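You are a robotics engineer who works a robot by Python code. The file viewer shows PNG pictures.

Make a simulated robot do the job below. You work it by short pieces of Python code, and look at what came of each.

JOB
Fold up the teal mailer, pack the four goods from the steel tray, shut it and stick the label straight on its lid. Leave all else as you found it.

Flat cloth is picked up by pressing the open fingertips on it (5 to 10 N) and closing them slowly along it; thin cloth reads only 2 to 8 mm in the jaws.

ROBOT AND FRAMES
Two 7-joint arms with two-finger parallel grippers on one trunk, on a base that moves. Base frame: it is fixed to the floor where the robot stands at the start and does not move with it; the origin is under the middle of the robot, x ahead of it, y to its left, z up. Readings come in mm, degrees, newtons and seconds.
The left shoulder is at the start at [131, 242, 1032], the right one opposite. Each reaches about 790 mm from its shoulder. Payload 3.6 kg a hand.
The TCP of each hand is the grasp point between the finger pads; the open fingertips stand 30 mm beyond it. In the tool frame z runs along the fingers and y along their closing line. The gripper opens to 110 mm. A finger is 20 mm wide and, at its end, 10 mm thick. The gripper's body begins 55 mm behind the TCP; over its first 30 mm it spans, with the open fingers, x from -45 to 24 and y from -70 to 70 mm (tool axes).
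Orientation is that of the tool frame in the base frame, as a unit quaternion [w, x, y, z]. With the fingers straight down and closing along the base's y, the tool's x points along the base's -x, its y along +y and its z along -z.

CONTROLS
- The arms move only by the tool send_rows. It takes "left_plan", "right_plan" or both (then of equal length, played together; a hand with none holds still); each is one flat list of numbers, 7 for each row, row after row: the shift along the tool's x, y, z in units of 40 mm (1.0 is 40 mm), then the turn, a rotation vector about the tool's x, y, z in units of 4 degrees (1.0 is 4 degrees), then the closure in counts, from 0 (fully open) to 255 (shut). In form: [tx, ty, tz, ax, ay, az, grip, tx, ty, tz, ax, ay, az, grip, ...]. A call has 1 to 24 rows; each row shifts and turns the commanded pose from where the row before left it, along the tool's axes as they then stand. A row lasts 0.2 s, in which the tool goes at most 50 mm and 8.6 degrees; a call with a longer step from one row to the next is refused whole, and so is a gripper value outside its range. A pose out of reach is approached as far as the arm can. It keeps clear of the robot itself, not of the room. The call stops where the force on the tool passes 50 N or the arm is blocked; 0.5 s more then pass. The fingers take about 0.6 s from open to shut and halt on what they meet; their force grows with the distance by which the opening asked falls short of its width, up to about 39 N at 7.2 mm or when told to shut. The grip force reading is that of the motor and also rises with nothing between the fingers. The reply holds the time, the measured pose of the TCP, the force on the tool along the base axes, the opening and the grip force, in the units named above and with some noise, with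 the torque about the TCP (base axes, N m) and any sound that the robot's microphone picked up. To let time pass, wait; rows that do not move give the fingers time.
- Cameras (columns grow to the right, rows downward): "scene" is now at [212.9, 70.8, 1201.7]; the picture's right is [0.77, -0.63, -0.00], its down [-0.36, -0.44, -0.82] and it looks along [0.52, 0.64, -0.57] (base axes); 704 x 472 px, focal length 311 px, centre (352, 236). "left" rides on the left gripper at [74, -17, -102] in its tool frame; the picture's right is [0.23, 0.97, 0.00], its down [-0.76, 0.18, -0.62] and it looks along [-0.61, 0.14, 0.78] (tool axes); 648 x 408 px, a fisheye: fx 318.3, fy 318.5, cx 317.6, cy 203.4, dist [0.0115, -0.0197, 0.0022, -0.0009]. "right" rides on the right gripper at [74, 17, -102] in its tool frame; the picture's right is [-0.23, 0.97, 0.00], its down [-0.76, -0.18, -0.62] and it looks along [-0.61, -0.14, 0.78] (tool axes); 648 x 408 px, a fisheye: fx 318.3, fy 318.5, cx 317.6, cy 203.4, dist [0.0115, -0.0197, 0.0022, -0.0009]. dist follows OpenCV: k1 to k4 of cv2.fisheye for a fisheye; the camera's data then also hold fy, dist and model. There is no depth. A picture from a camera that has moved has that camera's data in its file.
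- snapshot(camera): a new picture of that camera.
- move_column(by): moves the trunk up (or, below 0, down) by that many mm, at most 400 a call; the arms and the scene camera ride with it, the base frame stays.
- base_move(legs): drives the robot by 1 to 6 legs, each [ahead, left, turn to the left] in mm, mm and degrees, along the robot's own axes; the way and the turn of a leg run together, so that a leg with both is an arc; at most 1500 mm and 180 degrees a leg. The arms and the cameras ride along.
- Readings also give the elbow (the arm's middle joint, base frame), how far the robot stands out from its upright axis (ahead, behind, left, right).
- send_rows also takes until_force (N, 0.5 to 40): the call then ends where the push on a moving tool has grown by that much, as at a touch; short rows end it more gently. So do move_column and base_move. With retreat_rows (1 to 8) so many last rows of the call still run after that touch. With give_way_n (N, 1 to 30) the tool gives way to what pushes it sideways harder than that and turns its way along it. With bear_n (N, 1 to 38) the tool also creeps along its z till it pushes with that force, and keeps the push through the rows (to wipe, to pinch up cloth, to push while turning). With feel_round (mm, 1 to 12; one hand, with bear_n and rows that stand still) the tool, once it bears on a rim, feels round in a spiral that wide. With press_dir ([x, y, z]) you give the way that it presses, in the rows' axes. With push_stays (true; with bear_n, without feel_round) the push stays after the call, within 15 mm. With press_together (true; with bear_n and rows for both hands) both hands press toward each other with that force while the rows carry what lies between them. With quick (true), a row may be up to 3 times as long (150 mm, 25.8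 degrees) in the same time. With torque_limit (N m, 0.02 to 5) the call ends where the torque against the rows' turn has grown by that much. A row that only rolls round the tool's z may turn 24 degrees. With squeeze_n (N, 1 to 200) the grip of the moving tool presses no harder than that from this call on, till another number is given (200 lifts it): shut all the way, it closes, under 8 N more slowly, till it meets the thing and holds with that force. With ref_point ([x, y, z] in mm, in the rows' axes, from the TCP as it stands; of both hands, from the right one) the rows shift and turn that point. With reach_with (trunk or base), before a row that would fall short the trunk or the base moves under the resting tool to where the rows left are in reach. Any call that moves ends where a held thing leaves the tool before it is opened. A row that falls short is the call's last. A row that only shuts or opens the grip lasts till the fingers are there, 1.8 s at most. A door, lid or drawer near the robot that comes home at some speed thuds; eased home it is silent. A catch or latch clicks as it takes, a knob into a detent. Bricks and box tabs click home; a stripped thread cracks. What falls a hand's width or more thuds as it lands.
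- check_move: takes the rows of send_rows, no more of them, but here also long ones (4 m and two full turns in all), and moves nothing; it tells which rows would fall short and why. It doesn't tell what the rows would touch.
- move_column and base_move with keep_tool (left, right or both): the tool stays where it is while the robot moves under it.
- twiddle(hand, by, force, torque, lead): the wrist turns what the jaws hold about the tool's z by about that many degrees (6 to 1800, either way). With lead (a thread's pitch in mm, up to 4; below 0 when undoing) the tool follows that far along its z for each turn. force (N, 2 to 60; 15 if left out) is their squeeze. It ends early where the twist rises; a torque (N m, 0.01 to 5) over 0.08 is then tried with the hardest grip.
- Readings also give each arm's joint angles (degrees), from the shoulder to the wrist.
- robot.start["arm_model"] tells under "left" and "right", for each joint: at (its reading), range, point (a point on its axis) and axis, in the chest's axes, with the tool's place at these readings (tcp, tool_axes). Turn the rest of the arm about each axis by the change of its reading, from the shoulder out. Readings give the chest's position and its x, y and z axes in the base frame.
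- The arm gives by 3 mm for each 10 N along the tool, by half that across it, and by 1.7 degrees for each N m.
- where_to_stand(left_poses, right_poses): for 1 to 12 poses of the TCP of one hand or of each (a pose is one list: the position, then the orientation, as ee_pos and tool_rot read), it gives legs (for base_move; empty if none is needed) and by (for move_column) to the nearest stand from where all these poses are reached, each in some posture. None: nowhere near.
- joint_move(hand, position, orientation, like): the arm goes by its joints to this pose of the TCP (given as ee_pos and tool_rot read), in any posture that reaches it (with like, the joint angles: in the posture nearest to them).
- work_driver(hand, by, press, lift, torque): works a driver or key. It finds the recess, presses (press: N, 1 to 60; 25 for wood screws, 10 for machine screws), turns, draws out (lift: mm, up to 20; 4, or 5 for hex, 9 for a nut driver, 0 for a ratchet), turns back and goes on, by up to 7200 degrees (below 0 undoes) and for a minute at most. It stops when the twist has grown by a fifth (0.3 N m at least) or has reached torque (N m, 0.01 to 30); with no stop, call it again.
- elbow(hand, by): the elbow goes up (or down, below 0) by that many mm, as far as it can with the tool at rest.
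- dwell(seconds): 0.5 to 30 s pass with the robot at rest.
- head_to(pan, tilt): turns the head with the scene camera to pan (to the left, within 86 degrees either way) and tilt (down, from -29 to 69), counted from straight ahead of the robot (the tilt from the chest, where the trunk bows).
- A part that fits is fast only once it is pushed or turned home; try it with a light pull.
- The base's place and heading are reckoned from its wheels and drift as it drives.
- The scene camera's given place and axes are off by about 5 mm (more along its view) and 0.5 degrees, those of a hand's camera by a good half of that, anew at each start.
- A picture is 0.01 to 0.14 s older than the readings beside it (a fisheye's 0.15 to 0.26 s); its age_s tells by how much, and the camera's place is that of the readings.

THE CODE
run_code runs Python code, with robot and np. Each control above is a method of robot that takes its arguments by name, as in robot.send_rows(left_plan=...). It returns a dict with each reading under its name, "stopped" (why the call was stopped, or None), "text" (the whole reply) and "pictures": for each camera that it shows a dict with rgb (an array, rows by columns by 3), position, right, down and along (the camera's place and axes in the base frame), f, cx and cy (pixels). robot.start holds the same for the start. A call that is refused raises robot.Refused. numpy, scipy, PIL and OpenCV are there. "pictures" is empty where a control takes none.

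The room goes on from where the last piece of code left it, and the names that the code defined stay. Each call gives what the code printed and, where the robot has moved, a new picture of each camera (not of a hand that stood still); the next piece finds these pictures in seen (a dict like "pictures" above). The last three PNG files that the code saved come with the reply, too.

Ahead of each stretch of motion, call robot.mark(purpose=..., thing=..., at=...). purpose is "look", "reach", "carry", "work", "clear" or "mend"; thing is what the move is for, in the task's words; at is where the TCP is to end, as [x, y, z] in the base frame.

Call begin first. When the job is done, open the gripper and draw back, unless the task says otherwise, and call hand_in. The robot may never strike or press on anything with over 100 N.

Request:
begin()

```text
The code runs in /workdir/runs/start0.
clock: 0.0
left_ee_pos: [243.9, 578.3, 1023.8]
left_tool_rot: [0.0, 0.0, 1.0, 0.0]
left_force: [-0.1, 0.3, -0.1]
left_wrist_torque: [-0.04, 0.02, -0.01]
left_finger_gap: 109.9
left_finger_force: 0.1
left_joint angles: [126.6, 15.9, 63.7, 108.0, 19.0, 130.0, 2.1]
left_elbow: [405.8, 351.6, 1135.6]
right_ee_pos: [279.6, 55.9, 1015.6]
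right_tool_rot: [-0.001, -0.001, 1.0, -0.001]
right_force: [-0.3, 1.0, 0.6]
right_wrist_torque: [-0.01, 0.03, 0.0]
right_finger_gap: 110.0
right_finger_force: 0.0
right_joint angles: [142.2, 0.0, -78.4, 114.3, -86.7, 103.1, -95.8]
right_elbow: [384.2, -213.8, 1212.1]
trunk travel left (down, up): [-151.0, 612.0]
robot x, y, heading: [-1.1, -0.5, 0.1]
stands out: [478.0, 282.0, 650.0, 298.0]
chest position: [113.1, 0.2, 1038.7]
chest axes: [[0.9501, -0.0001, -0.3119], [0.0, 1.0, -0.0002], [0.3119, 0.0002, 0.9501]]
head pan, tilt: [50.6, 34.5]
at 0 s; pictures: scene, right, left
```

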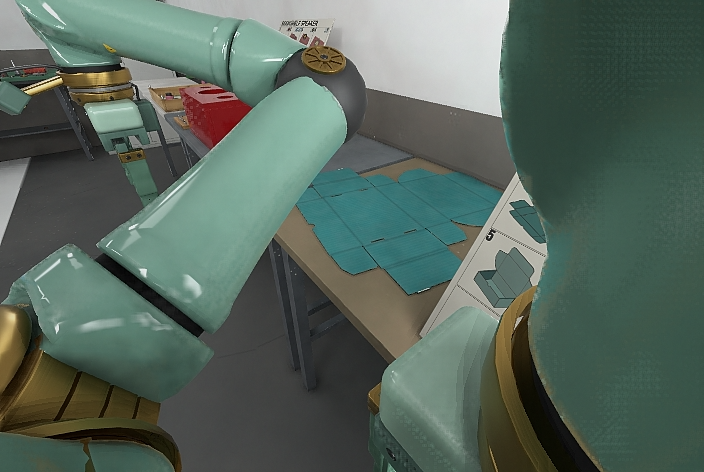

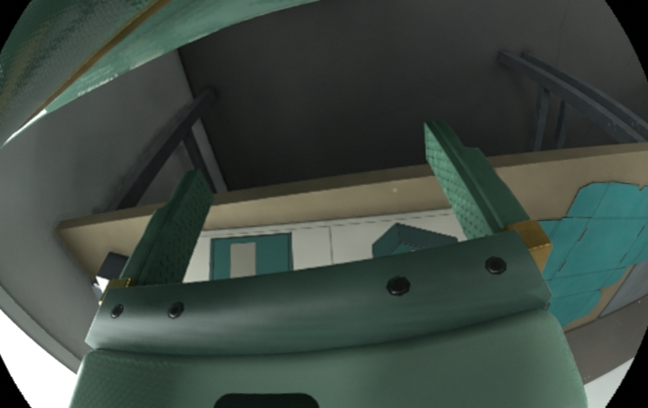

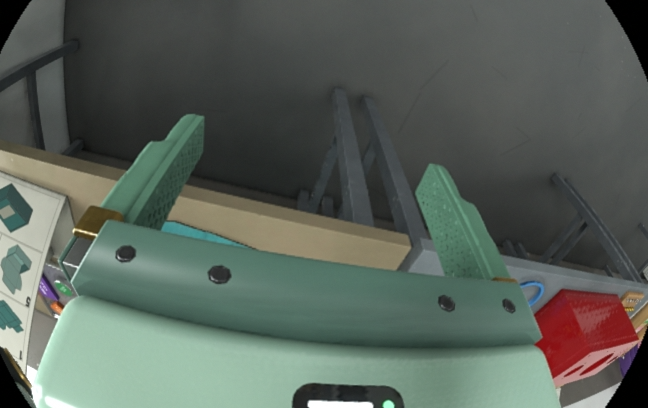

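```python
import json
s=robot.start
for k,v in s.items():
    if k not in('pictures','text'): print(k, v)
for k,v in s['pictures'].items():
    print(k,{a:b for a,b in v.items() if a!='rgb'})
```

```text
stopped None
clock 0.0
left_ee_pos [243.9, 578.3, 1023.8]
left_tool_rot [0.0, 0.0, 1.0, 0.0]
left_force [-0.1, 0.3, -0.1]
left_wrist_torque [-0.04, 0.02, -0.01]
left_finger_gap 109.9
left_finger_force 0.1
left_joint angles [126.6, 15.9, 63.7, 108.0, 19.0, 130.0, 2.1]
left_elbow [405.8, 351.6, 1135.6]
right_ee_pos [279.6, 55.9, 1015.6]
right_tool_rot [-0.001, -0.001, 1.0, -0.001]
right_force [-0.3, 1.0, 0.6]
right_wrist_torque [-0.01, 0.03, 0.0]
right_finger_gap 110.0
right_finger_force 0.0
right_joint angles [142.2, 0.0, -78.4, 114.3, -86.7, 103.1, -95.8]
right_elbow [384.2, -213.8, 1212.1]
trunk travel left (down, up) [-151.0, 612.0]
robot x, y, heading [-1.1, -0.5, 0.1]
stands out [478.0, 282.0, 650.0, 298.0]
chest position [113.1, 0.2, 1038.7]
chest axes [[0.9501, -0.0001, -0.3119], [0.0, 1.0, -0.0002], [0.3119, 0.0002, 0.9501]]
head pan, tilt [50.6, 34.5]
arm_model {'left': {'at': [126.56, 15.92, 63.7, 107.99, 19.01, 130.04, 2.06], 'range': [[-66.0, 170.0], [-23.0, 147.0], [-147.0, 147.0], [2.0, 144.0], [-164.0, 164.0], [-164.0, 164.0], [-172.0, 172.0]], 'point': [[19.3, 173.5, 0.2], [19.3, 241.5, 0.2], [91.5, 267.2, 53.8], [246.7, 352.2, 185.2], [201.5, 435.3, 205.0], [68.8, 579.3, 209.3], [86.0, 579.3, 157.0]], 'axis': [[0.0001, -1.0, -0.0002], [-0.5962, -0.0002, 0.8029], [-0.7721, -0.2742, -0.5733], [-0.4369, -0.4263, 0.7921], [0.6775, -0.7352, -0.0219], [-0.1856, -0.8654, 0.4655], [-0.3119, 0.0, 0.9501]], 'slides': [False, False, False, False, False, False, False], 'tcp': [128.1, 579.3, 28.7], 'tool_axes': [[-0.9501, 0.0001, -0.3119], [0.0001, 1.0, 0.0], [0.3119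, 0.0, -0.9501]]}, 'right': {'at': [142.22, -0.02, -78.43, 114.27, -86.67, 103.15, -95.84], 'range': [[-66.0, 170.0], [-23.0, 147.0], [-147.0, 147.0], [2.0, 144.0], [-164.0, 164.0], [-164.0, 164.0], [-172.0, 172.0]], 'point': [[19.3, -173.9, 0.1], [19.3, -241.9, 0.1], [76.6, -241.9, 74.1], [205.7, -213.3, 250.4], [183.5, -119.3, 253.2], [105.9, 55.6, 211.4], [123.0, 55.6, 159.2]], 'axis': [[0.0001, -1.0, -0.0002], [0.7908, 0.0002, -0.6121], [0.6121, 0.0002, 0.7908], [-0.7747, -0.2007, 0.5997], [-0.3964, 0.893, -0.2133], [-0.6632, 0.0882, -0.7433], [0.311, 0.0002, -0.9504]], 'slides': [False, False, False, False, False, False, False], 'tcp': [164.9, 55.7, 30.9], 'tool_axes': [[-0.9504, 0.0001, -0.311], [0.0, 1.0, 0.0002], [0.311, 0.0002, -0.9504]]}}
scene {'position': array([ 212.9,   70.8, 1201.7]), 'right': array([ 7.730e-01, -6.344e-01, -3.000e-04]), 'down': array([-0.3599, -0.4381, -0.8237]), 'along': array([ 0.5225,  0.6368, -0.567 ]), 'f': 311.4, 'cx': 352.0, 'cy': 236.0, 'age_s': 0.122}
right {'position': array([ 205.6,   73.9, 1117.2]), 'right': array([ 0.2278,  0.9737, -0.    ]), 'down': array([ 0.7633, -0.1786,  0.621 ]), 'along': array([ 0.6046, -0.1414, -0.7839]), 'f': 318.3, 'cx': 317.6, 'cy': 203.4, 'fy': 318.5, 'dist': array([ 0.0115, -0.0197,  0.0022, -0.0009]), 'model': 'fisheye', 'age_s': 0.204}
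left {'position': array([ 168.7,  561.6, 1128.8]), 'right': array([-2.271e-01,  9.739e-01,  1.000e-04]), 'down': array([0.7621, 0.1776, 0.6227]), 'along': array([ 0.6064,  0.1415, -0.7825]), 'f': 318.3, 'cx': 317.6, 'cy': 203.4, 'fy': 318.5, 'dist': array([ 0.0115, -0.0197,  0.0022, -0.0009]), 'model': 'fisheye', 'age_s': 0.208}
at 0 s; pictures: none, as the robot has not moved
```

```python
from PIL import Image
import cv2
def save(p,name,scale=1,crop=None):
    im=Image.fromarray(p['rgb'] if isinstance(p,dict) else p)
    if crop: im=im.crop(crop)
    if scale!=1: im=im.resize((int(im.width*scale),int(im.height*scale)),Image.LANCZOS)
    im.save(name)
P0=robot.start['pictures']
robot.mark(purpose="look",thing="bench and folding card",at=[279.6,55.9,1015.6])
r=robot.head_to(pan=-15,tilt=20)
print(r['text'])
```

```text
clock: 1.9
left_ee_pos: [244.3, 578.3, 1023.7]
left_tool_rot: [0.0, 0.0, 1.0, 0.0]
left_force: [0.0, 0.0, -0.4]
left_wrist_torque: [0.02, 0.02, -0.03]
left_finger_gap: 109.9
left_finger_force: 0.1
left_joint angles: [126.5, 15.9, 63.7, 108.0, 19.0, 130.1, 2.1]
left_elbow: [405.8, 351.6, 1135.6]
right_ee_pos: [280.0, 55.8, 1015.7]
right_tool_rot: [-0.001, -0.001, 1.0, -0.001]
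right_force: [0.1, 0.1, -0.8]
right_wrist_torque: [-0.01, -0.03, 0.0]
right_finger_gap: 110.0
right_finger_force: 0.0
right_joint angles: [142.2, 0.0, -78.5, 114.2, -86.7, 103.2, -95.9]
right_elbow: [384.2, -213.8, 1212.1]
trunk travel left (down, up): [-151.0, 612.0]
robot x, y, heading: [-1.1, -0.5, 0.1]
stands out: [478.0, 282.0, 650.0, 298.0]
chest position: [113.1, 0.2, 1038.7]
chest axes: [[0.9501, -0.0001, -0.3119], [0.0, 1.0, -0.0002], [0.3119, 0.0002, 0.9501]]
head pan, tilt: [-14.9, 20.0]
at 2 s; pictures: scene
```

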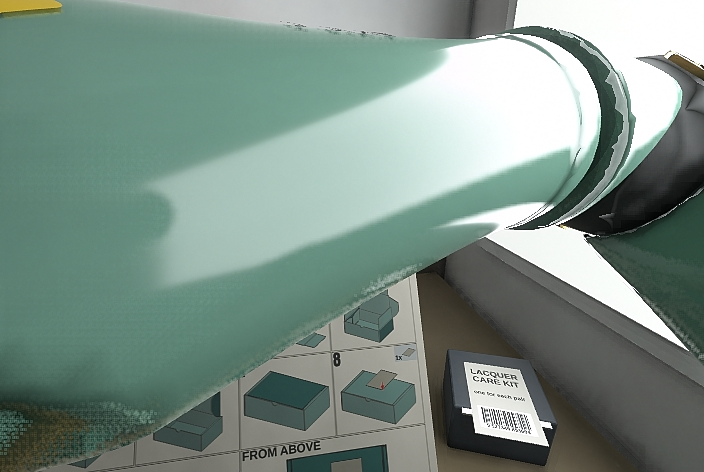

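```python
from scipy.spatial.transform import Rotation as Rot
np.set_printoptions(precision=1,suppress=True,linewidth=150)
def ray(p,u,v):
    x=(u-p['cx'])/p['f']; y=(v-p['cy'])/p.get('fy',p['f'])
    if p.get('model')=='fisheye':
        td=np.hypot(x,y); k=p['dist']; t=td
        for _ in range(20):
            t=t-(t*(1+k[0]*t**2+k[1]*t**4+k[2]*t**6+k[3]*t**8)-td)/(1+3*k[0]*t**2+5*k[1]*t**4+7*k[2]*t**6+9*k[3]*t**8)
        s=np.sin(t)/td if td>1e-9 else 1
        d=np.array([x*s,y*s,np.cos(t)])
    else: d=np.array([x,y,1.])
    d=d[0]*np.array(p['right'])+d[1]*np.array(p['down'])+d[2]*np.array(p['along'])
    return np.array(p['position'],float),d/np.linalg.norm(d)
def proj(p,X):
    X=np.atleast_2d(np.array(X,float))-np.array(p['position'])
    x=X@np.array(p['right']);y=X@np.array(p['down']);z=X@np.array(p['along'])
    if p.get('model')=='fisheye':
        r=np.hypot(x,y)+1e-12; t=np.arctan2(r,z);k=p['dist']
        td=t*(1+k[0]*t**2+k[1]*t**4+k[2]*t**6+k[3]*t**8)
        return np.stack([p['cx']+p['f']*td*x/r,p['cy']+p['fy']*td*y/r],1)
    z=np.where(z<1,1e-3,z)
    return np.stack([p['cx']+p['f']*x/z,p['cy']+p['f']*y/z],1)
def onz(p,u,v,z):
    o,d=ray(p,u,v); return o+d*(z-o[2])/d[2]
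def tri(*obs):
    A=np.zeros((3,3));b=np.zeros(3);R=[]
    for p,u,v in obs:
        o,d=ray(p,u,v);M=np.eye(3)-np.outer(d,d);A+=M;b+=M@o;R.append((o,M))
    X=np.linalg.solve(A,b)
    return X,[round(float(np.linalg.norm(M@(X-o))),1) for o,M in R]
P1=seen['scene']
print(tri((P0['scene'],272,233),(P0['left'],410,236)))
for z in (750,800,850):
    print(z,onz(P0['right'],57,222,z),onz(P0['right'],640,143,z),onz(P0['left'],410,236,z),onz(P0['scene'],272,233,z),onz(P0['scene'],395,358,z))
save(P0['scene'],'a.png',2);save(P0['right'],'b.png',2);save(P0['left'],'c.png',2)
```

```text
(array([530.6, 829.8, 687.3]), [15.2, 15.2])
750 [ 414.4 -523.9  750. ] [485.8 653.5 750. ] [495.8 800.5 750. ] [477.4 720.5 750. ] [460.8 262.5 750. ]
800 [ 386.  -442.5  800. ] [447.7 574.6 800. ] [452.6 768.9 800. ] [448.2 648.6 800. ] [433.3 241.3 800. ]
850 [ 357.5 -361.1  850. ] [409.5 495.7 850. ] [409.4 737.4 850. ] [418.9 576.7 850. ] [405.9 220.  850. ]
at 2 s; pictures: a.png, b.png, c.png
```

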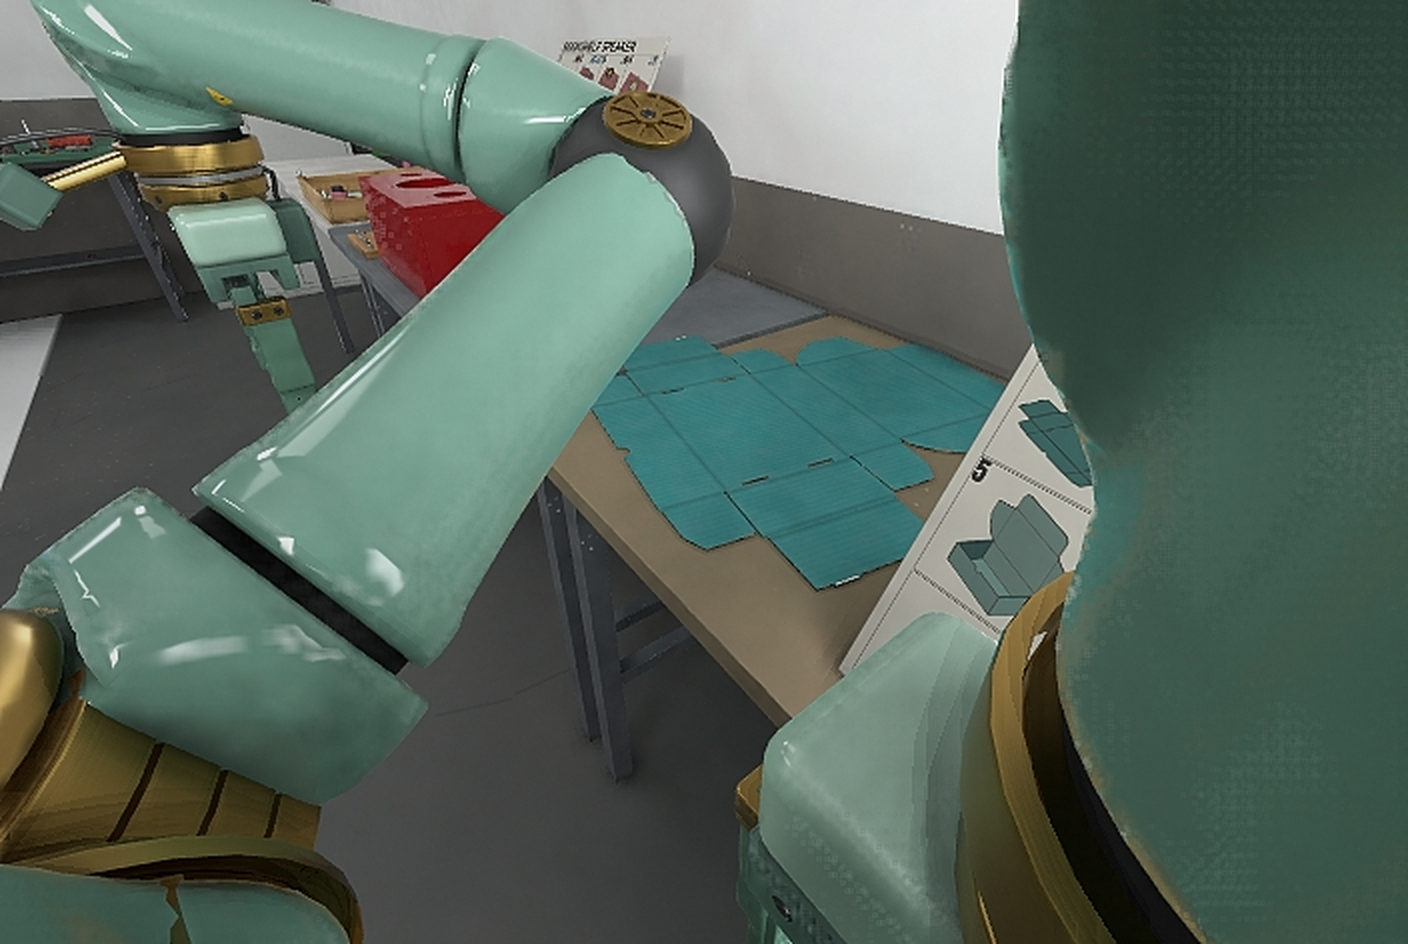

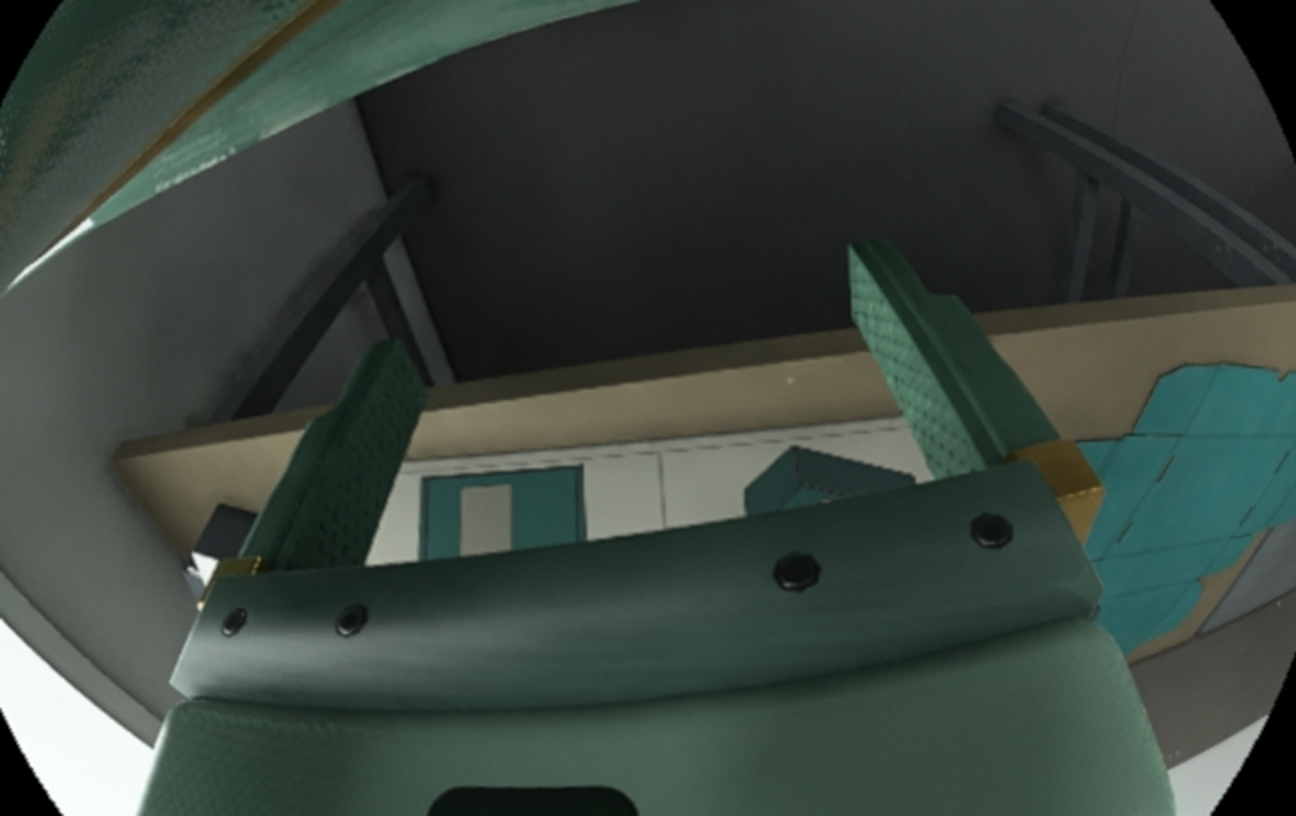

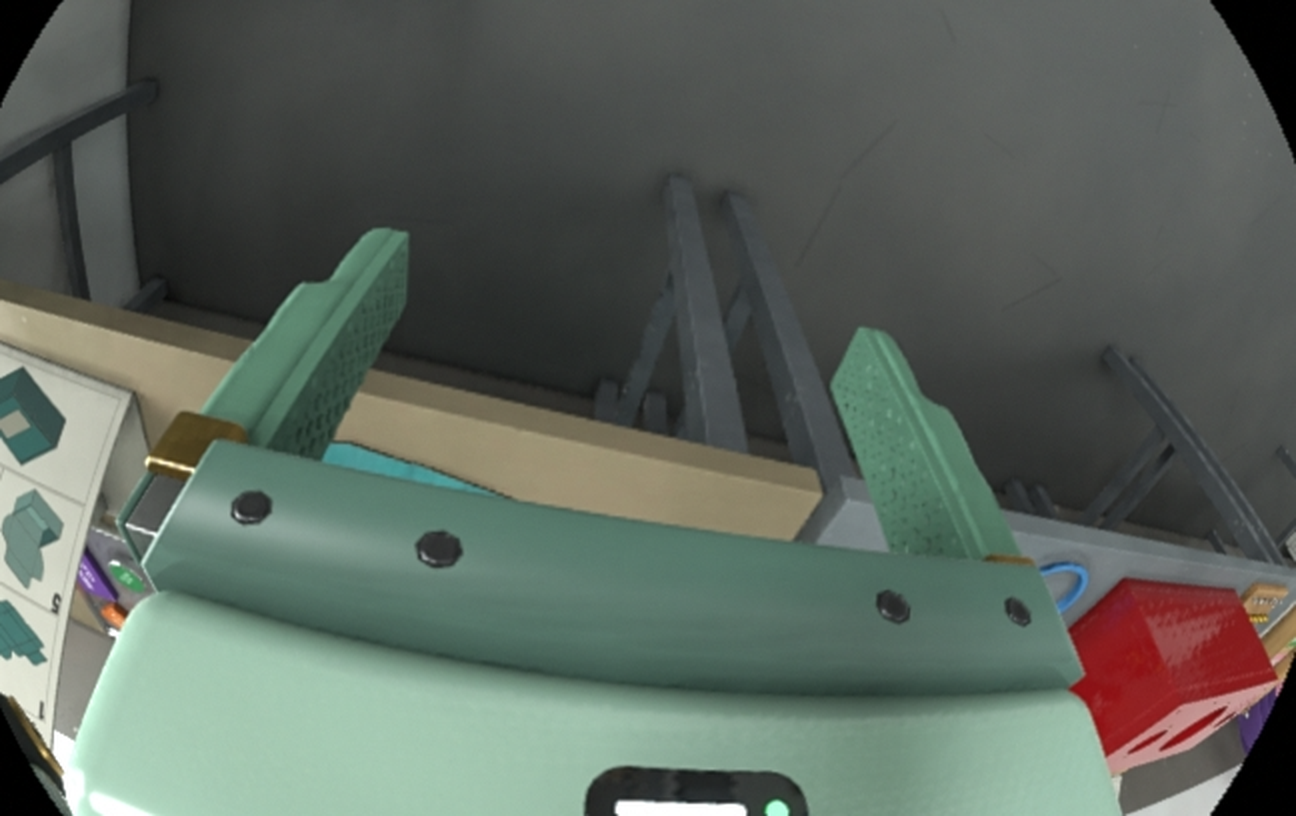

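```python
AM=robot.start['arm_model']
ST=dict(robot.start)
def upd(r):
    for k,v in r.items():
        if k not in('pictures','text'): ST[k]=v
    return r
upd(r)
def q2R(q): return Rot.from_quat([q[1],q[2],q[3],q[0]]).as_matrix()
def R2q(R):
    q=Rot.from_matrix(R).as_quat(); return [float(q[3]),float(q[0]),float(q[1]),float(q[2])]
def pose(h): return np.array(ST[h+'_ee_pos'],float),q2R(ST[h+'_tool_rot'])
def chest(): return np.array(ST['chest position'],float),np.array(ST['chest axes'],float).T
def fk(h,q,ch=None):
    m=AM[h];R=np.eye(3);t=np.zeros(3);pts=[];axs=[]
    for i in range(7):
        a=np.array(m['axis'][i]);a=a/np.linalg.norm(a);p=np.array(m['point'][i])
        pts.append(R@p+t);axs.append(R@a)
        Ri=Rot.from_rotvec(a*np.radians(q[i]-m['at'][i])).as_matrix()
        t=R@(p-Ri@p)+t;R=R@Ri
    tcp=R@np.array(m['tcp'])+t;Rt=R@np.array(m['tool_axes']).T
    c,C=ch if ch is not None else chest()
    return c+C@tcp,C@Rt,np.array([c+C@p for p in pts]),np.array([C@a for a in axs])
for h in('left','right'):
    p,R,pts,ax=fk(h,ST[h+'_joint angles']);print(p,R,pts,sep='\n')
def ik(h,p,R,q0,ch=None,w=0.0,it=100):
    q=np.array(q0,float);rg=np.array(AM[h]['range'])
    for _ in range(it):
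        pp,RR,pts,ax=fk(h,q,ch)
        e=np.r_[p-pp,200*Rot.from_matrix(R@RR.T).as_rotvec()]
        if np.linalg.norm(e)<0.2: break
        J=np.array([np.r_[np.cross(ax[i],pp-pts[i]),200*ax[i]] for i in range(7)]).T
        dq=np.degrees(J.T@np.linalg.solve(J@J.T+100*np.eye(6),e))
        dq*=min(1,15/np.abs(dq).max())
        q=np.clip(q+dq,rg[:,0]+2,rg[:,1]-2)
    return q,np.linalg.norm(e)
RD=np.diag([-1.,1,-1])
rng=np.random.default_rng(0)
def sols(h,p,R,n=30,ch=None):
    rg=np.array(AM[h]['range']);out=[]
    for _ in range(n):
        q,e=ik(h,np.array(p,float),R,rng.uniform(rg[:,0],rg[:,1]),ch)
        if e<1: out.append((q,fk(h,q,ch)[2][3]))
    out.sort(key=lambda a:a[1][2]);return out
for q,e in sols('right',[300,-280,1000],RD): print(q,e)
```

```text
[ 244.   579.4 1025.8]
[[-1. -0. -0.]
 [-0.  1. -0.]
 [ 0. -0. -1.]]
[[ 131.5  173.7 1032.8]
 [ 131.5  241.7 1032.8]
 [ 216.9  267.4 1061.1]
 [ 405.4  352.3 1137.4]
 [ 368.7  435.4 1170.3]
 [ 244.   579.5 1215.9]
 [ 244.   579.4 1160.8]]
[ 280.    55.9 1016.5]
[[-1.  0. -0.]
 [ 0.  1. -0.]
 [ 0. -0. -1.]]
[[ 131.5 -173.7 1032.8]
 [ 131.5 -241.7 1032.8]
 [ 209.  -241.7 1085.2]
 [ 386.7 -213.2 1212.4]
 [ 366.7 -119.1 1221.9]
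 [ 280.3   55.9 1206.4]
 [ 280.2   55.9 1151.5]]
at 2 s; pictures: none, as the robot has not moved
```

```python
robot.mark(purpose="look",thing="folding card and mailer",at=[280,56,1016])
r=upd(robot.move_column(by=300,keep_tool="both"))
print(r['text'])
```

```text
clock: 3.7
left_ee_pos: [244.4, 578.3, 1023.6]
left_tool_rot: [0.0, 0.0, 1.0, 0.0]
left_force: [-0.2, 0.4, 0.4]
left_wrist_torque: [0.02, 0.02, 0.01]
left_finger_gap: 109.9
left_finger_force: 0.0
left_joint angles: [107.2, 13.6, 72.7, 112.5, 32.6, 129.6, 5.2]
left_elbow: [392.1, 343.6, 1145.7]
right_ee_pos: [279.5, 56.6, 1016.5]
right_tool_rot: [-0.002, -0.001, 1.0, -0.001]
right_force: [0.0, 0.4, -0.1]
right_wrist_torque: [-0.01, 0.01, 0.01]
right_finger_gap: 110.0
right_finger_force: 0.0
right_joint angles: [129.8, 0.0, -90.0, 117.8, -93.2, 92.9, -92.7]
right_elbow: [376.8, -213.8, 1253.3]
right hand out of reach, approached as far as the arm can: row 1
trunk travel left (down, up): [-231.0, 532.0]
robot x, y, heading: [-1.1, -0.5, 0.1]
stands out: [460.0, 282.0, 650.0, 295.0]
chest position: [79.2, 0.3, 1116.2]
chest axes: [[0.9756, -0.0001, -0.2194], [0.0, 1.0, -0.0002], [0.2194, 0.0002, 0.9756]]
head pan, tilt: [-14.9, 20.0]
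at 4 s; pictures: scene
```

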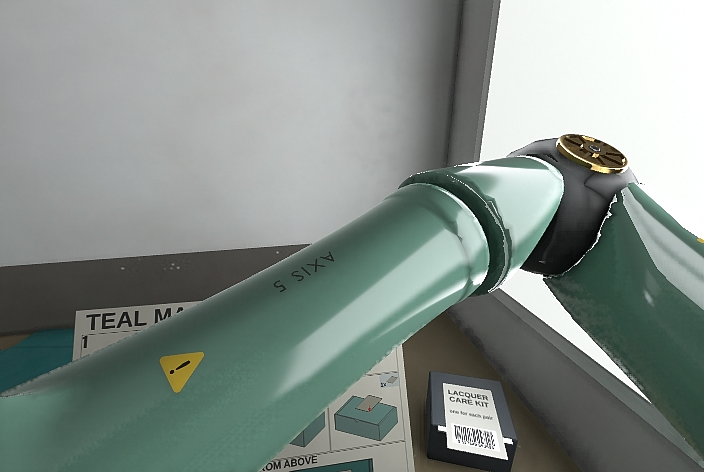

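```python
P2=seen['scene']
print({a:b for a,b in P2.items() if a!='rgb'})
print(tri((P1,447,350),(P2,428,372)), tri((P1,382,386),(P2,369,408)),tri((P1,548,466),(P2,510,472)))
ch=(np.array([0,0,1330.]),np.eye(3))
for tgt in ([300,-280,1000],[330,-330,1050]):
    print(tgt)
    for q,e in sols('right',tgt,RD,n=25,ch=ch): print(q,e)
```

```text
{'position': array([ 205.6,  -24.6, 1307.2]), 'right': array([-0.3, -1. ,  0. ]), 'down': array([-0.3,  0.1, -0.9]), 'along': array([ 0.9, -0.2, -0.3]), 'f': 311.4, 'cx': 352.0, 'cy': 236.0, 'age_s': 0.117}
(array([ 575.7, -257.1,  908.8]), [0.5, 0.5]) (array([ 509.3, -129.8,  939. ]), [0.2, 0.2]) (array([ 441.5, -324.6,  830.6]), [1.8, 1.8])
[300, -280, 1000]
[   5.8   36.5  -14.6  128.   112.3 -159.6  106.3] [  73.2 -421.4 1078.9]
[  19.    55.8  -36.8  128.    99.4 -123.6   94.7] [ 103.4 -490.1 1158.2]
[  24.8   59.4  -44.4  128.  -160.4  117.  -164.7] [ 112.4 -500.2 1178.9]
[  41.    64.9  -64.1  128.    95.9 -104.6   92.2] [ 131.4 -513.3 1220.6]
[ 63.6  67.  -90.2 128.   94.  -92.4  91.2] [ 152.5 -517.8 1264. ]
[  90.9   63.7 -121.9  128.    91.9  -77.6   90.5] [ 180.  -510.7 1317.3]
[ 109.1   54.8 -145.   128.    89.6  -61.7   90.2] [ 210.  -487.2 1371. ]
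[ 109.1   54.8 -145.   128.    89.6  -61.7   90.2] [ 210.  -487.2 1371. ]
[ 109.1   54.8 -145.   128.  -123.7   61.7 -123.1] [ 210.1 -487.2 1371. ]
[ -58.4  145.    13.4  128.  -113.8   35.3 -106. ] [ 255.2 -415.3 1441.9]
[330, -330, 1050]
[  17.1   53.4  -18.4  123.6  117.1 -142.7   95.9] [ 102.7 -486.8 1153.2]
[  19.4   56.9  -22.6  123.6  114.5 -135.9   92.9] [ 104.5 -497.1 1169.3]
[ 116.    66.4 -139.7  123.7 -116.6   74.4 -146.6] [ 156.8 -520.3 1372.4]
[ 120.    64.3 -145.   123.6  105.   -70.9   74. ] [ 161.6 -515.7 1384.7]
[ 120.    64.3 -145.   123.6  105.   -70.9   74. ] [ 161.7 -515.7 1384.7]
[ 120.    64.2 -145.   123.6 -114.1   70.9 -145.2] [ 161.7 -515.7 1384.7]
[ 120.    64.2 -145.   123.6 -114.1   70.9 -145.2] [ 161.7 -515.7 1384.7]
[ -46.9  132.5   12.6  123.6  -98.    47.4 -137.9] [ 196.2 -467.6 1456.6]
[-44.6 145.    3.2 123.6 112.  -31.7  58.7] [ 220.1 -419.6 1492.3]
at 4 s; pictures: none, as the robot has not moved
```

```python
def brief(r):
    print('stopped:',r.get('stopped'))
    t=r['text'].split('\n')
    keep=[l for l in t if not any(l.startswith(k) for k in('chest axes','stands out','head pan','left_wrist','right_wrist','trunk travel'))]
    print('\n'.join(keep))
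robot.mark(purpose="look",thing="folding card and mailer",at=[250,256,1190])
r=upd(robot.move_column(by=180))
r=upd(robot.base_move(legs=[[0,200,0]]))
print(r['text'])
```

```text
clock: 8.5
left_ee_pos: [243.1, 780.2, 1205.1]
left_tool_rot: [-0.001, -0.001, 1.0, 0.001]
left_force: [-0.1, -0.1, 0.1]
left_wrist_torque: [0.03, -0.03, -0.01]
left_finger_gap: 109.9
left_finger_force: 0.0
left_joint angles: [96.8, 9.4, 73.1, 106.7, 33.7, 132.4, 13.8]
left_elbow: [345.2, 523.7, 1316.2]
right_ee_pos: [280.7, 257.2, 1195.8]
right_tool_rot: [-0.002, -0.001, 1.0, 0.0]
right_force: [0.0, -0.6, -0.9]
right_wrist_torque: [0.06, 0.05, 0.01]
right_finger_gap: 110.0
right_finger_force: 0.0
right_joint angles: [122.5, 2.3, -95.9, 110.5, -91.1, 91.1, -103.5]
right_elbow: [323.3, -22.6, 1440.8]
trunk travel left (down, up): [-408.0, 355.0]
robot x, y, heading: [-0.6, 201.4, 0.1]
stands out: [410.0, 282.0, 649.0, 301.0]
chest position: [25.0, 199.6, 1294.9]
chest axes: [[0.9976, 0.0035, -0.0685], [-0.0035, 1.0, 0.0009], [0.0685, -0.0006, 0.9977]]
head pan, tilt: [-14.9, 20.0]
at 9 s; pictures: scene, right, left
```

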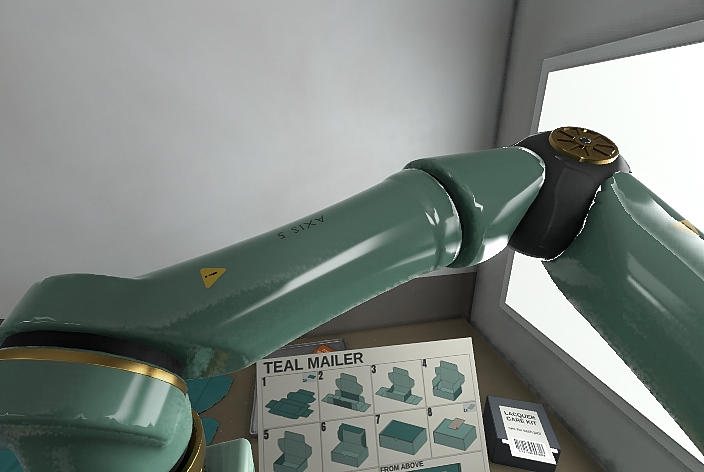

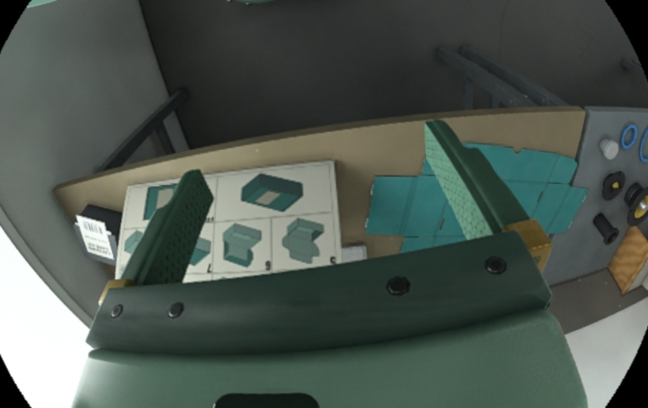

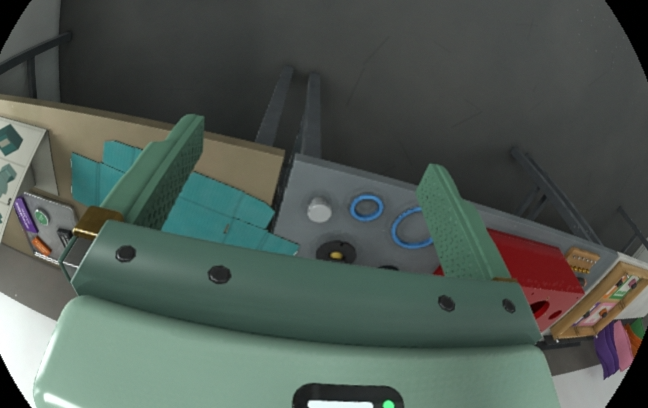

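```python
P3=dict(seen)
robot.mark(purpose="look",thing="folding card",at=[281,257,1196])
r=upd(robot.head_to(pan=-20,tilt=50))
p=robot.snapshot(camera="scene")['pictures']['scene'];P4=p
print({a:b for a,b in p.items() if a!='rgb'})
save(p,'a.png',2)
```

```text
{'position': array([ 117.4,  174.1, 1443.2]), 'right': array([-0.3, -0.9,  0. ]), 'down': array([-0.7,  0.3, -0.6]), 'along': array([ 0.6, -0.2, -0.8]), 'f': 311.4, 'cx': 352.0, 'cy': 236.0, 'age_s': 0.134}
at 10 s; pictures: scene, a.png
```

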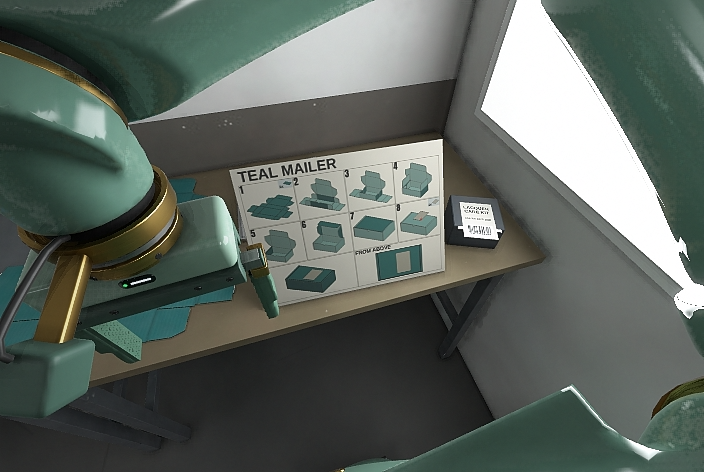

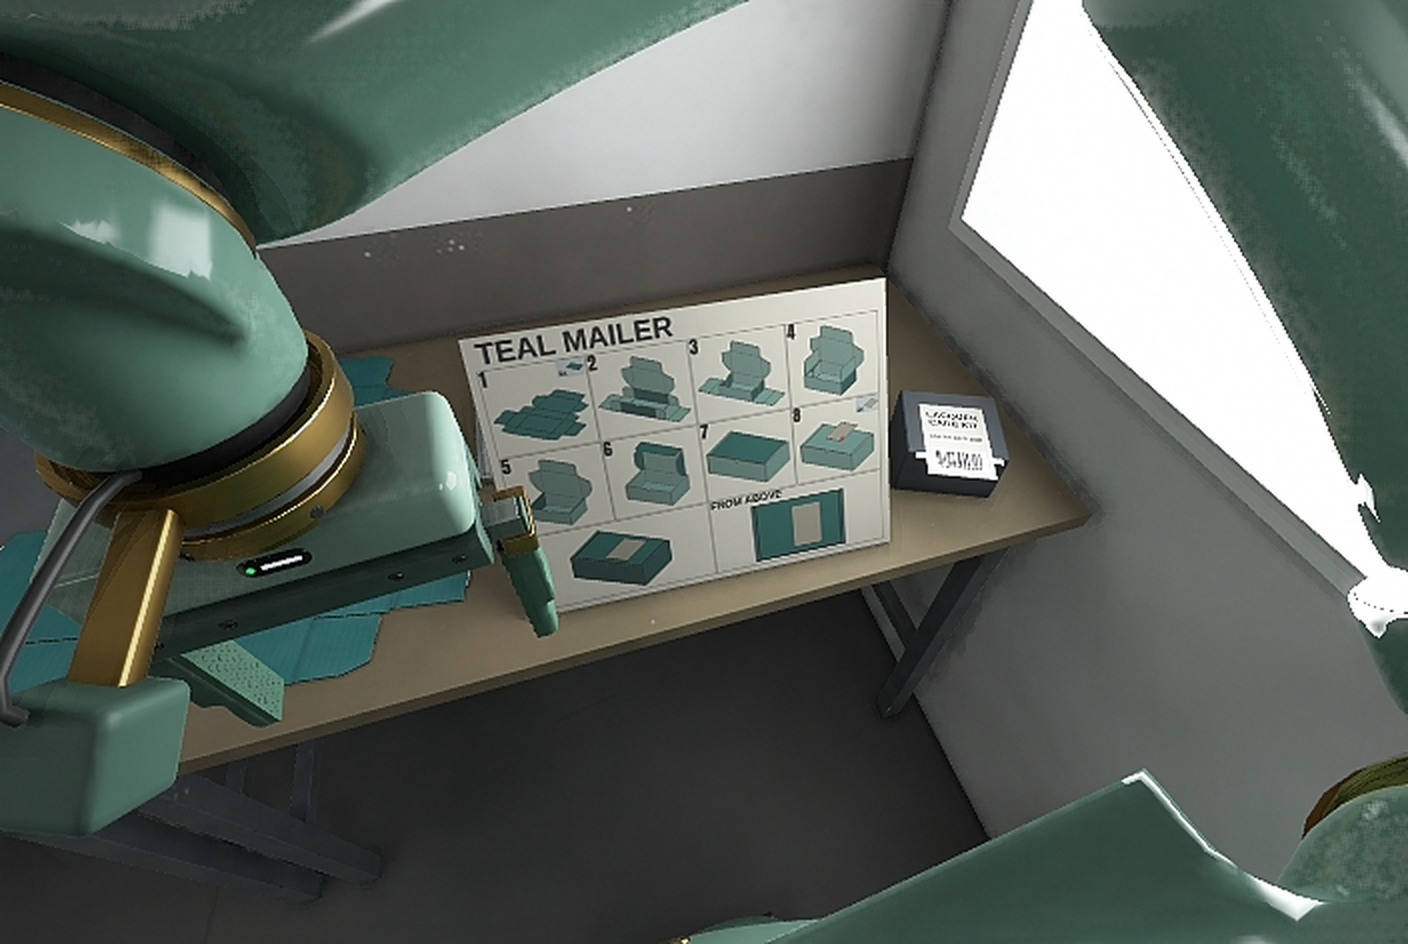

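```python
def snap(cam,n=1):
    ps=[robot.snapshot(camera=cam)['pictures'][cam] for _ in range(n)]
    p=dict(ps[-1]);p['rgb']=np.mean([q['rgb'].astype(float) for q in ps],0).round().astype(np.uint8);return p
P4=snap('scene',4)
save(P4,'a.png',6,(225,130,455,310))
save(P3['scene'],'b.png',6,(250,330,495,472))
print(tri((P4,230,169.5),(P3['scene'],255,359)),tri((P4,443,139),(P3['scene'],472,337)))
```

```text
(array([ 608.6,  228.1, 1096.8]), [1.1, 1.1]) (array([ 556.2, -171.2, 1103.7]), [1.1, 1.1])
at 10 s; pictures: a.png, b.png
```

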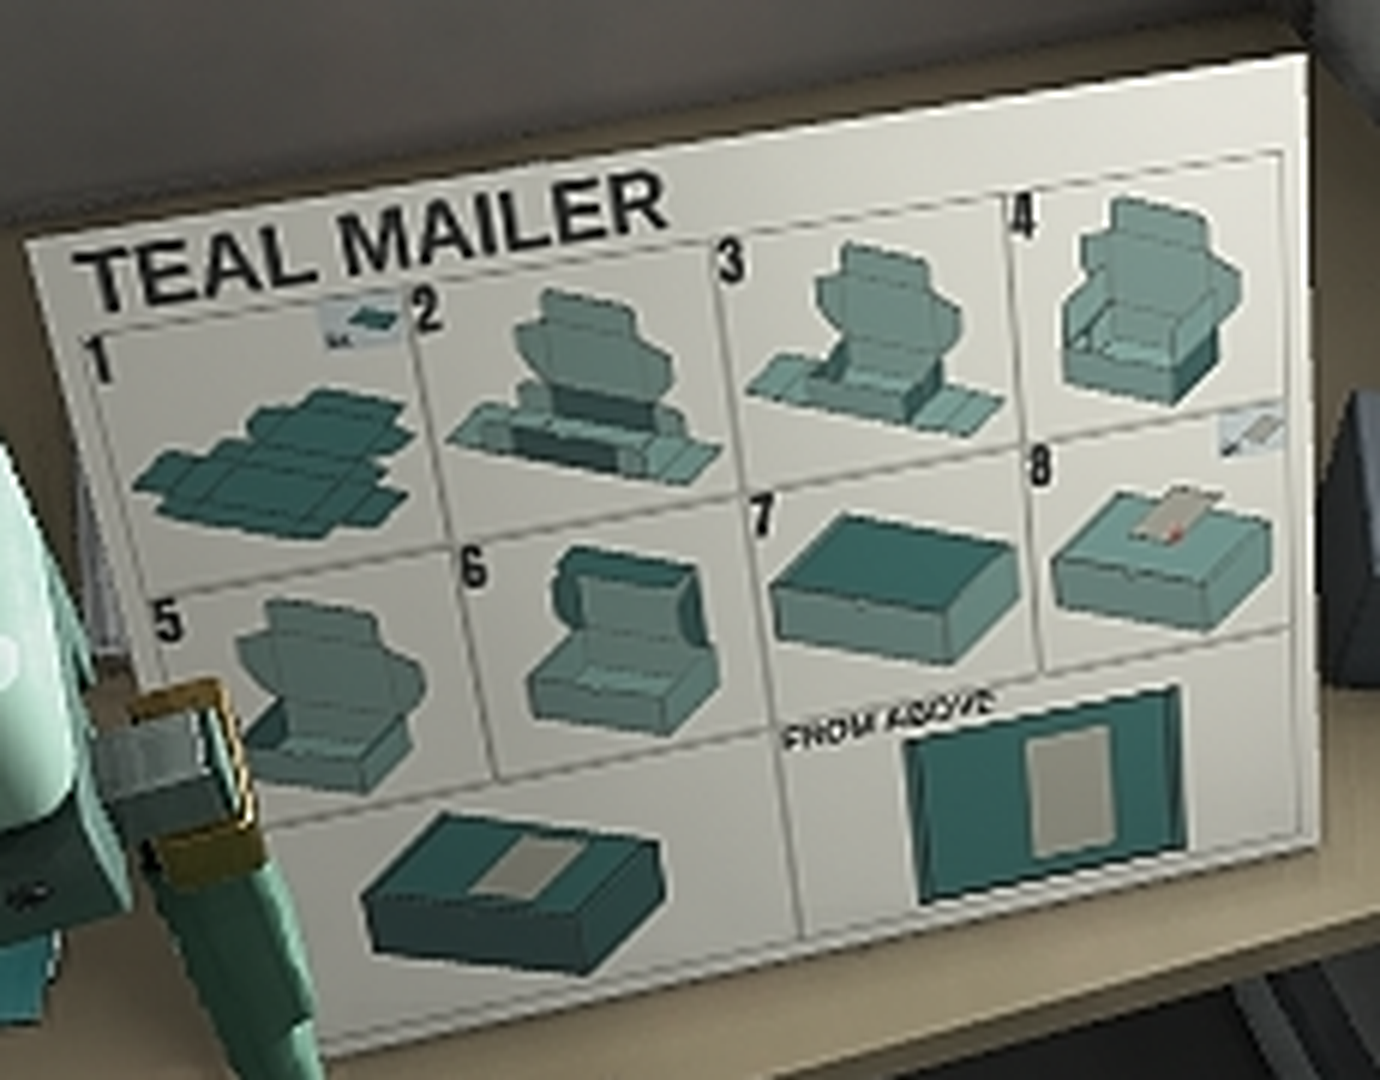

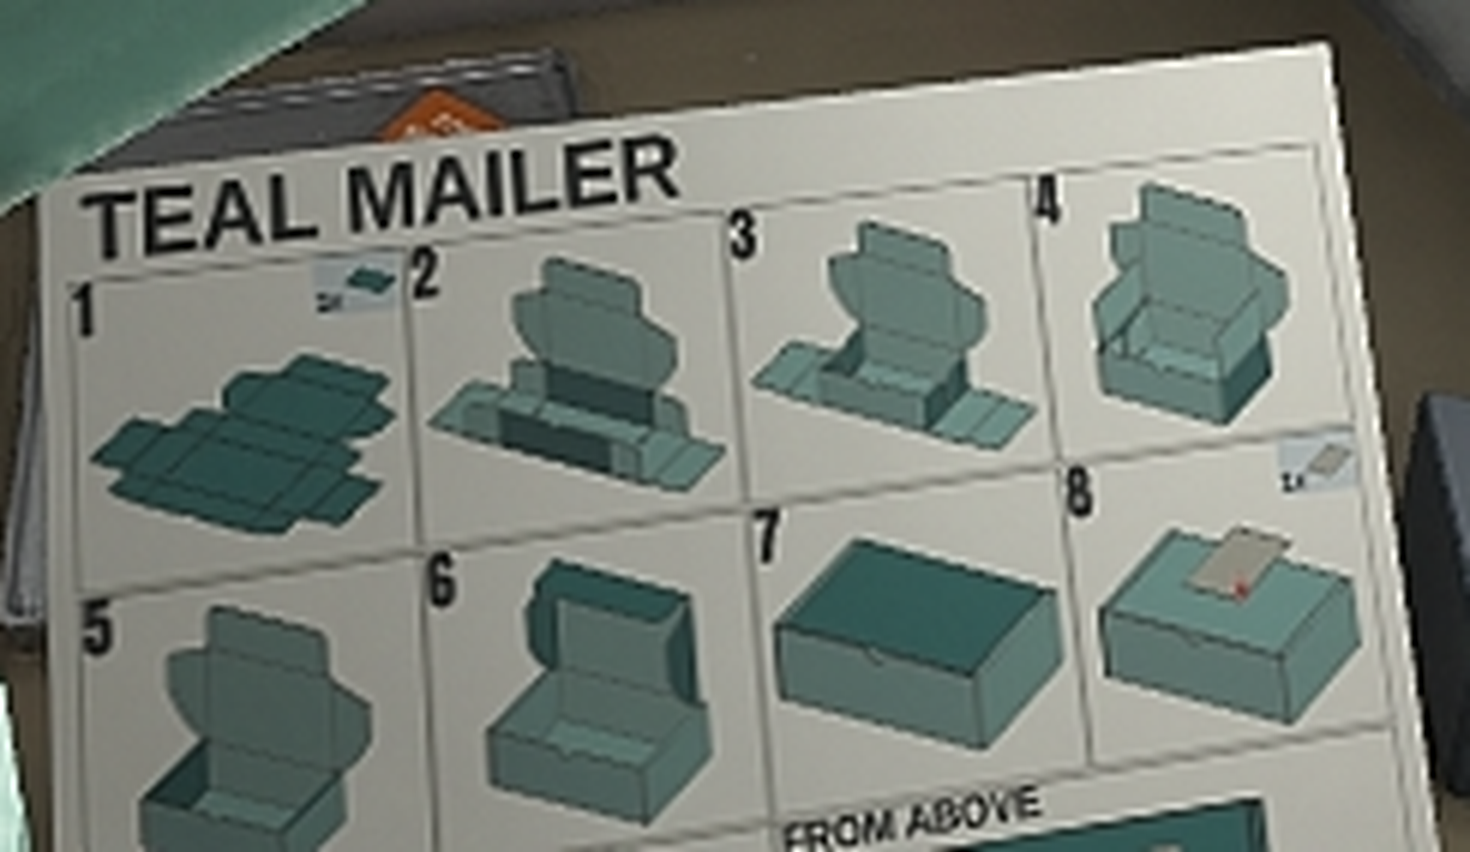

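```python
print('bench right front corner',tri((P4,545,259),(P3['right'],54,190),(P0['right'],57,229)))
print('bench left front corner',tri((P3['left'],285,151),(P3['right'],585,110),(P0['left'],411,245)))
print('blank corner',tri((P0['scene'],409,294),(P3['right'],374,177),(P3['left'],72,153)))
save(P3['right'],'a.png',4,(330,80,648,300));save(P3['left'],'b.png',4,(0,80,360,300));save(P0['scene'],'c.png',5,(270,140,540,350))
```

```text
bench right front corner (array([ 388.7, -432.3,  813.2]), [5.6, 3.6, 2.9])
bench left front corner (array([455.6, 769.5, 814.9]), [8.0, 7.2, 1.1])
blank corner (array([534.1, 304.3, 818.1]), [2.8, 3.4, 0.6])
at 10 s; pictures: a.png, b.png, c.png
```

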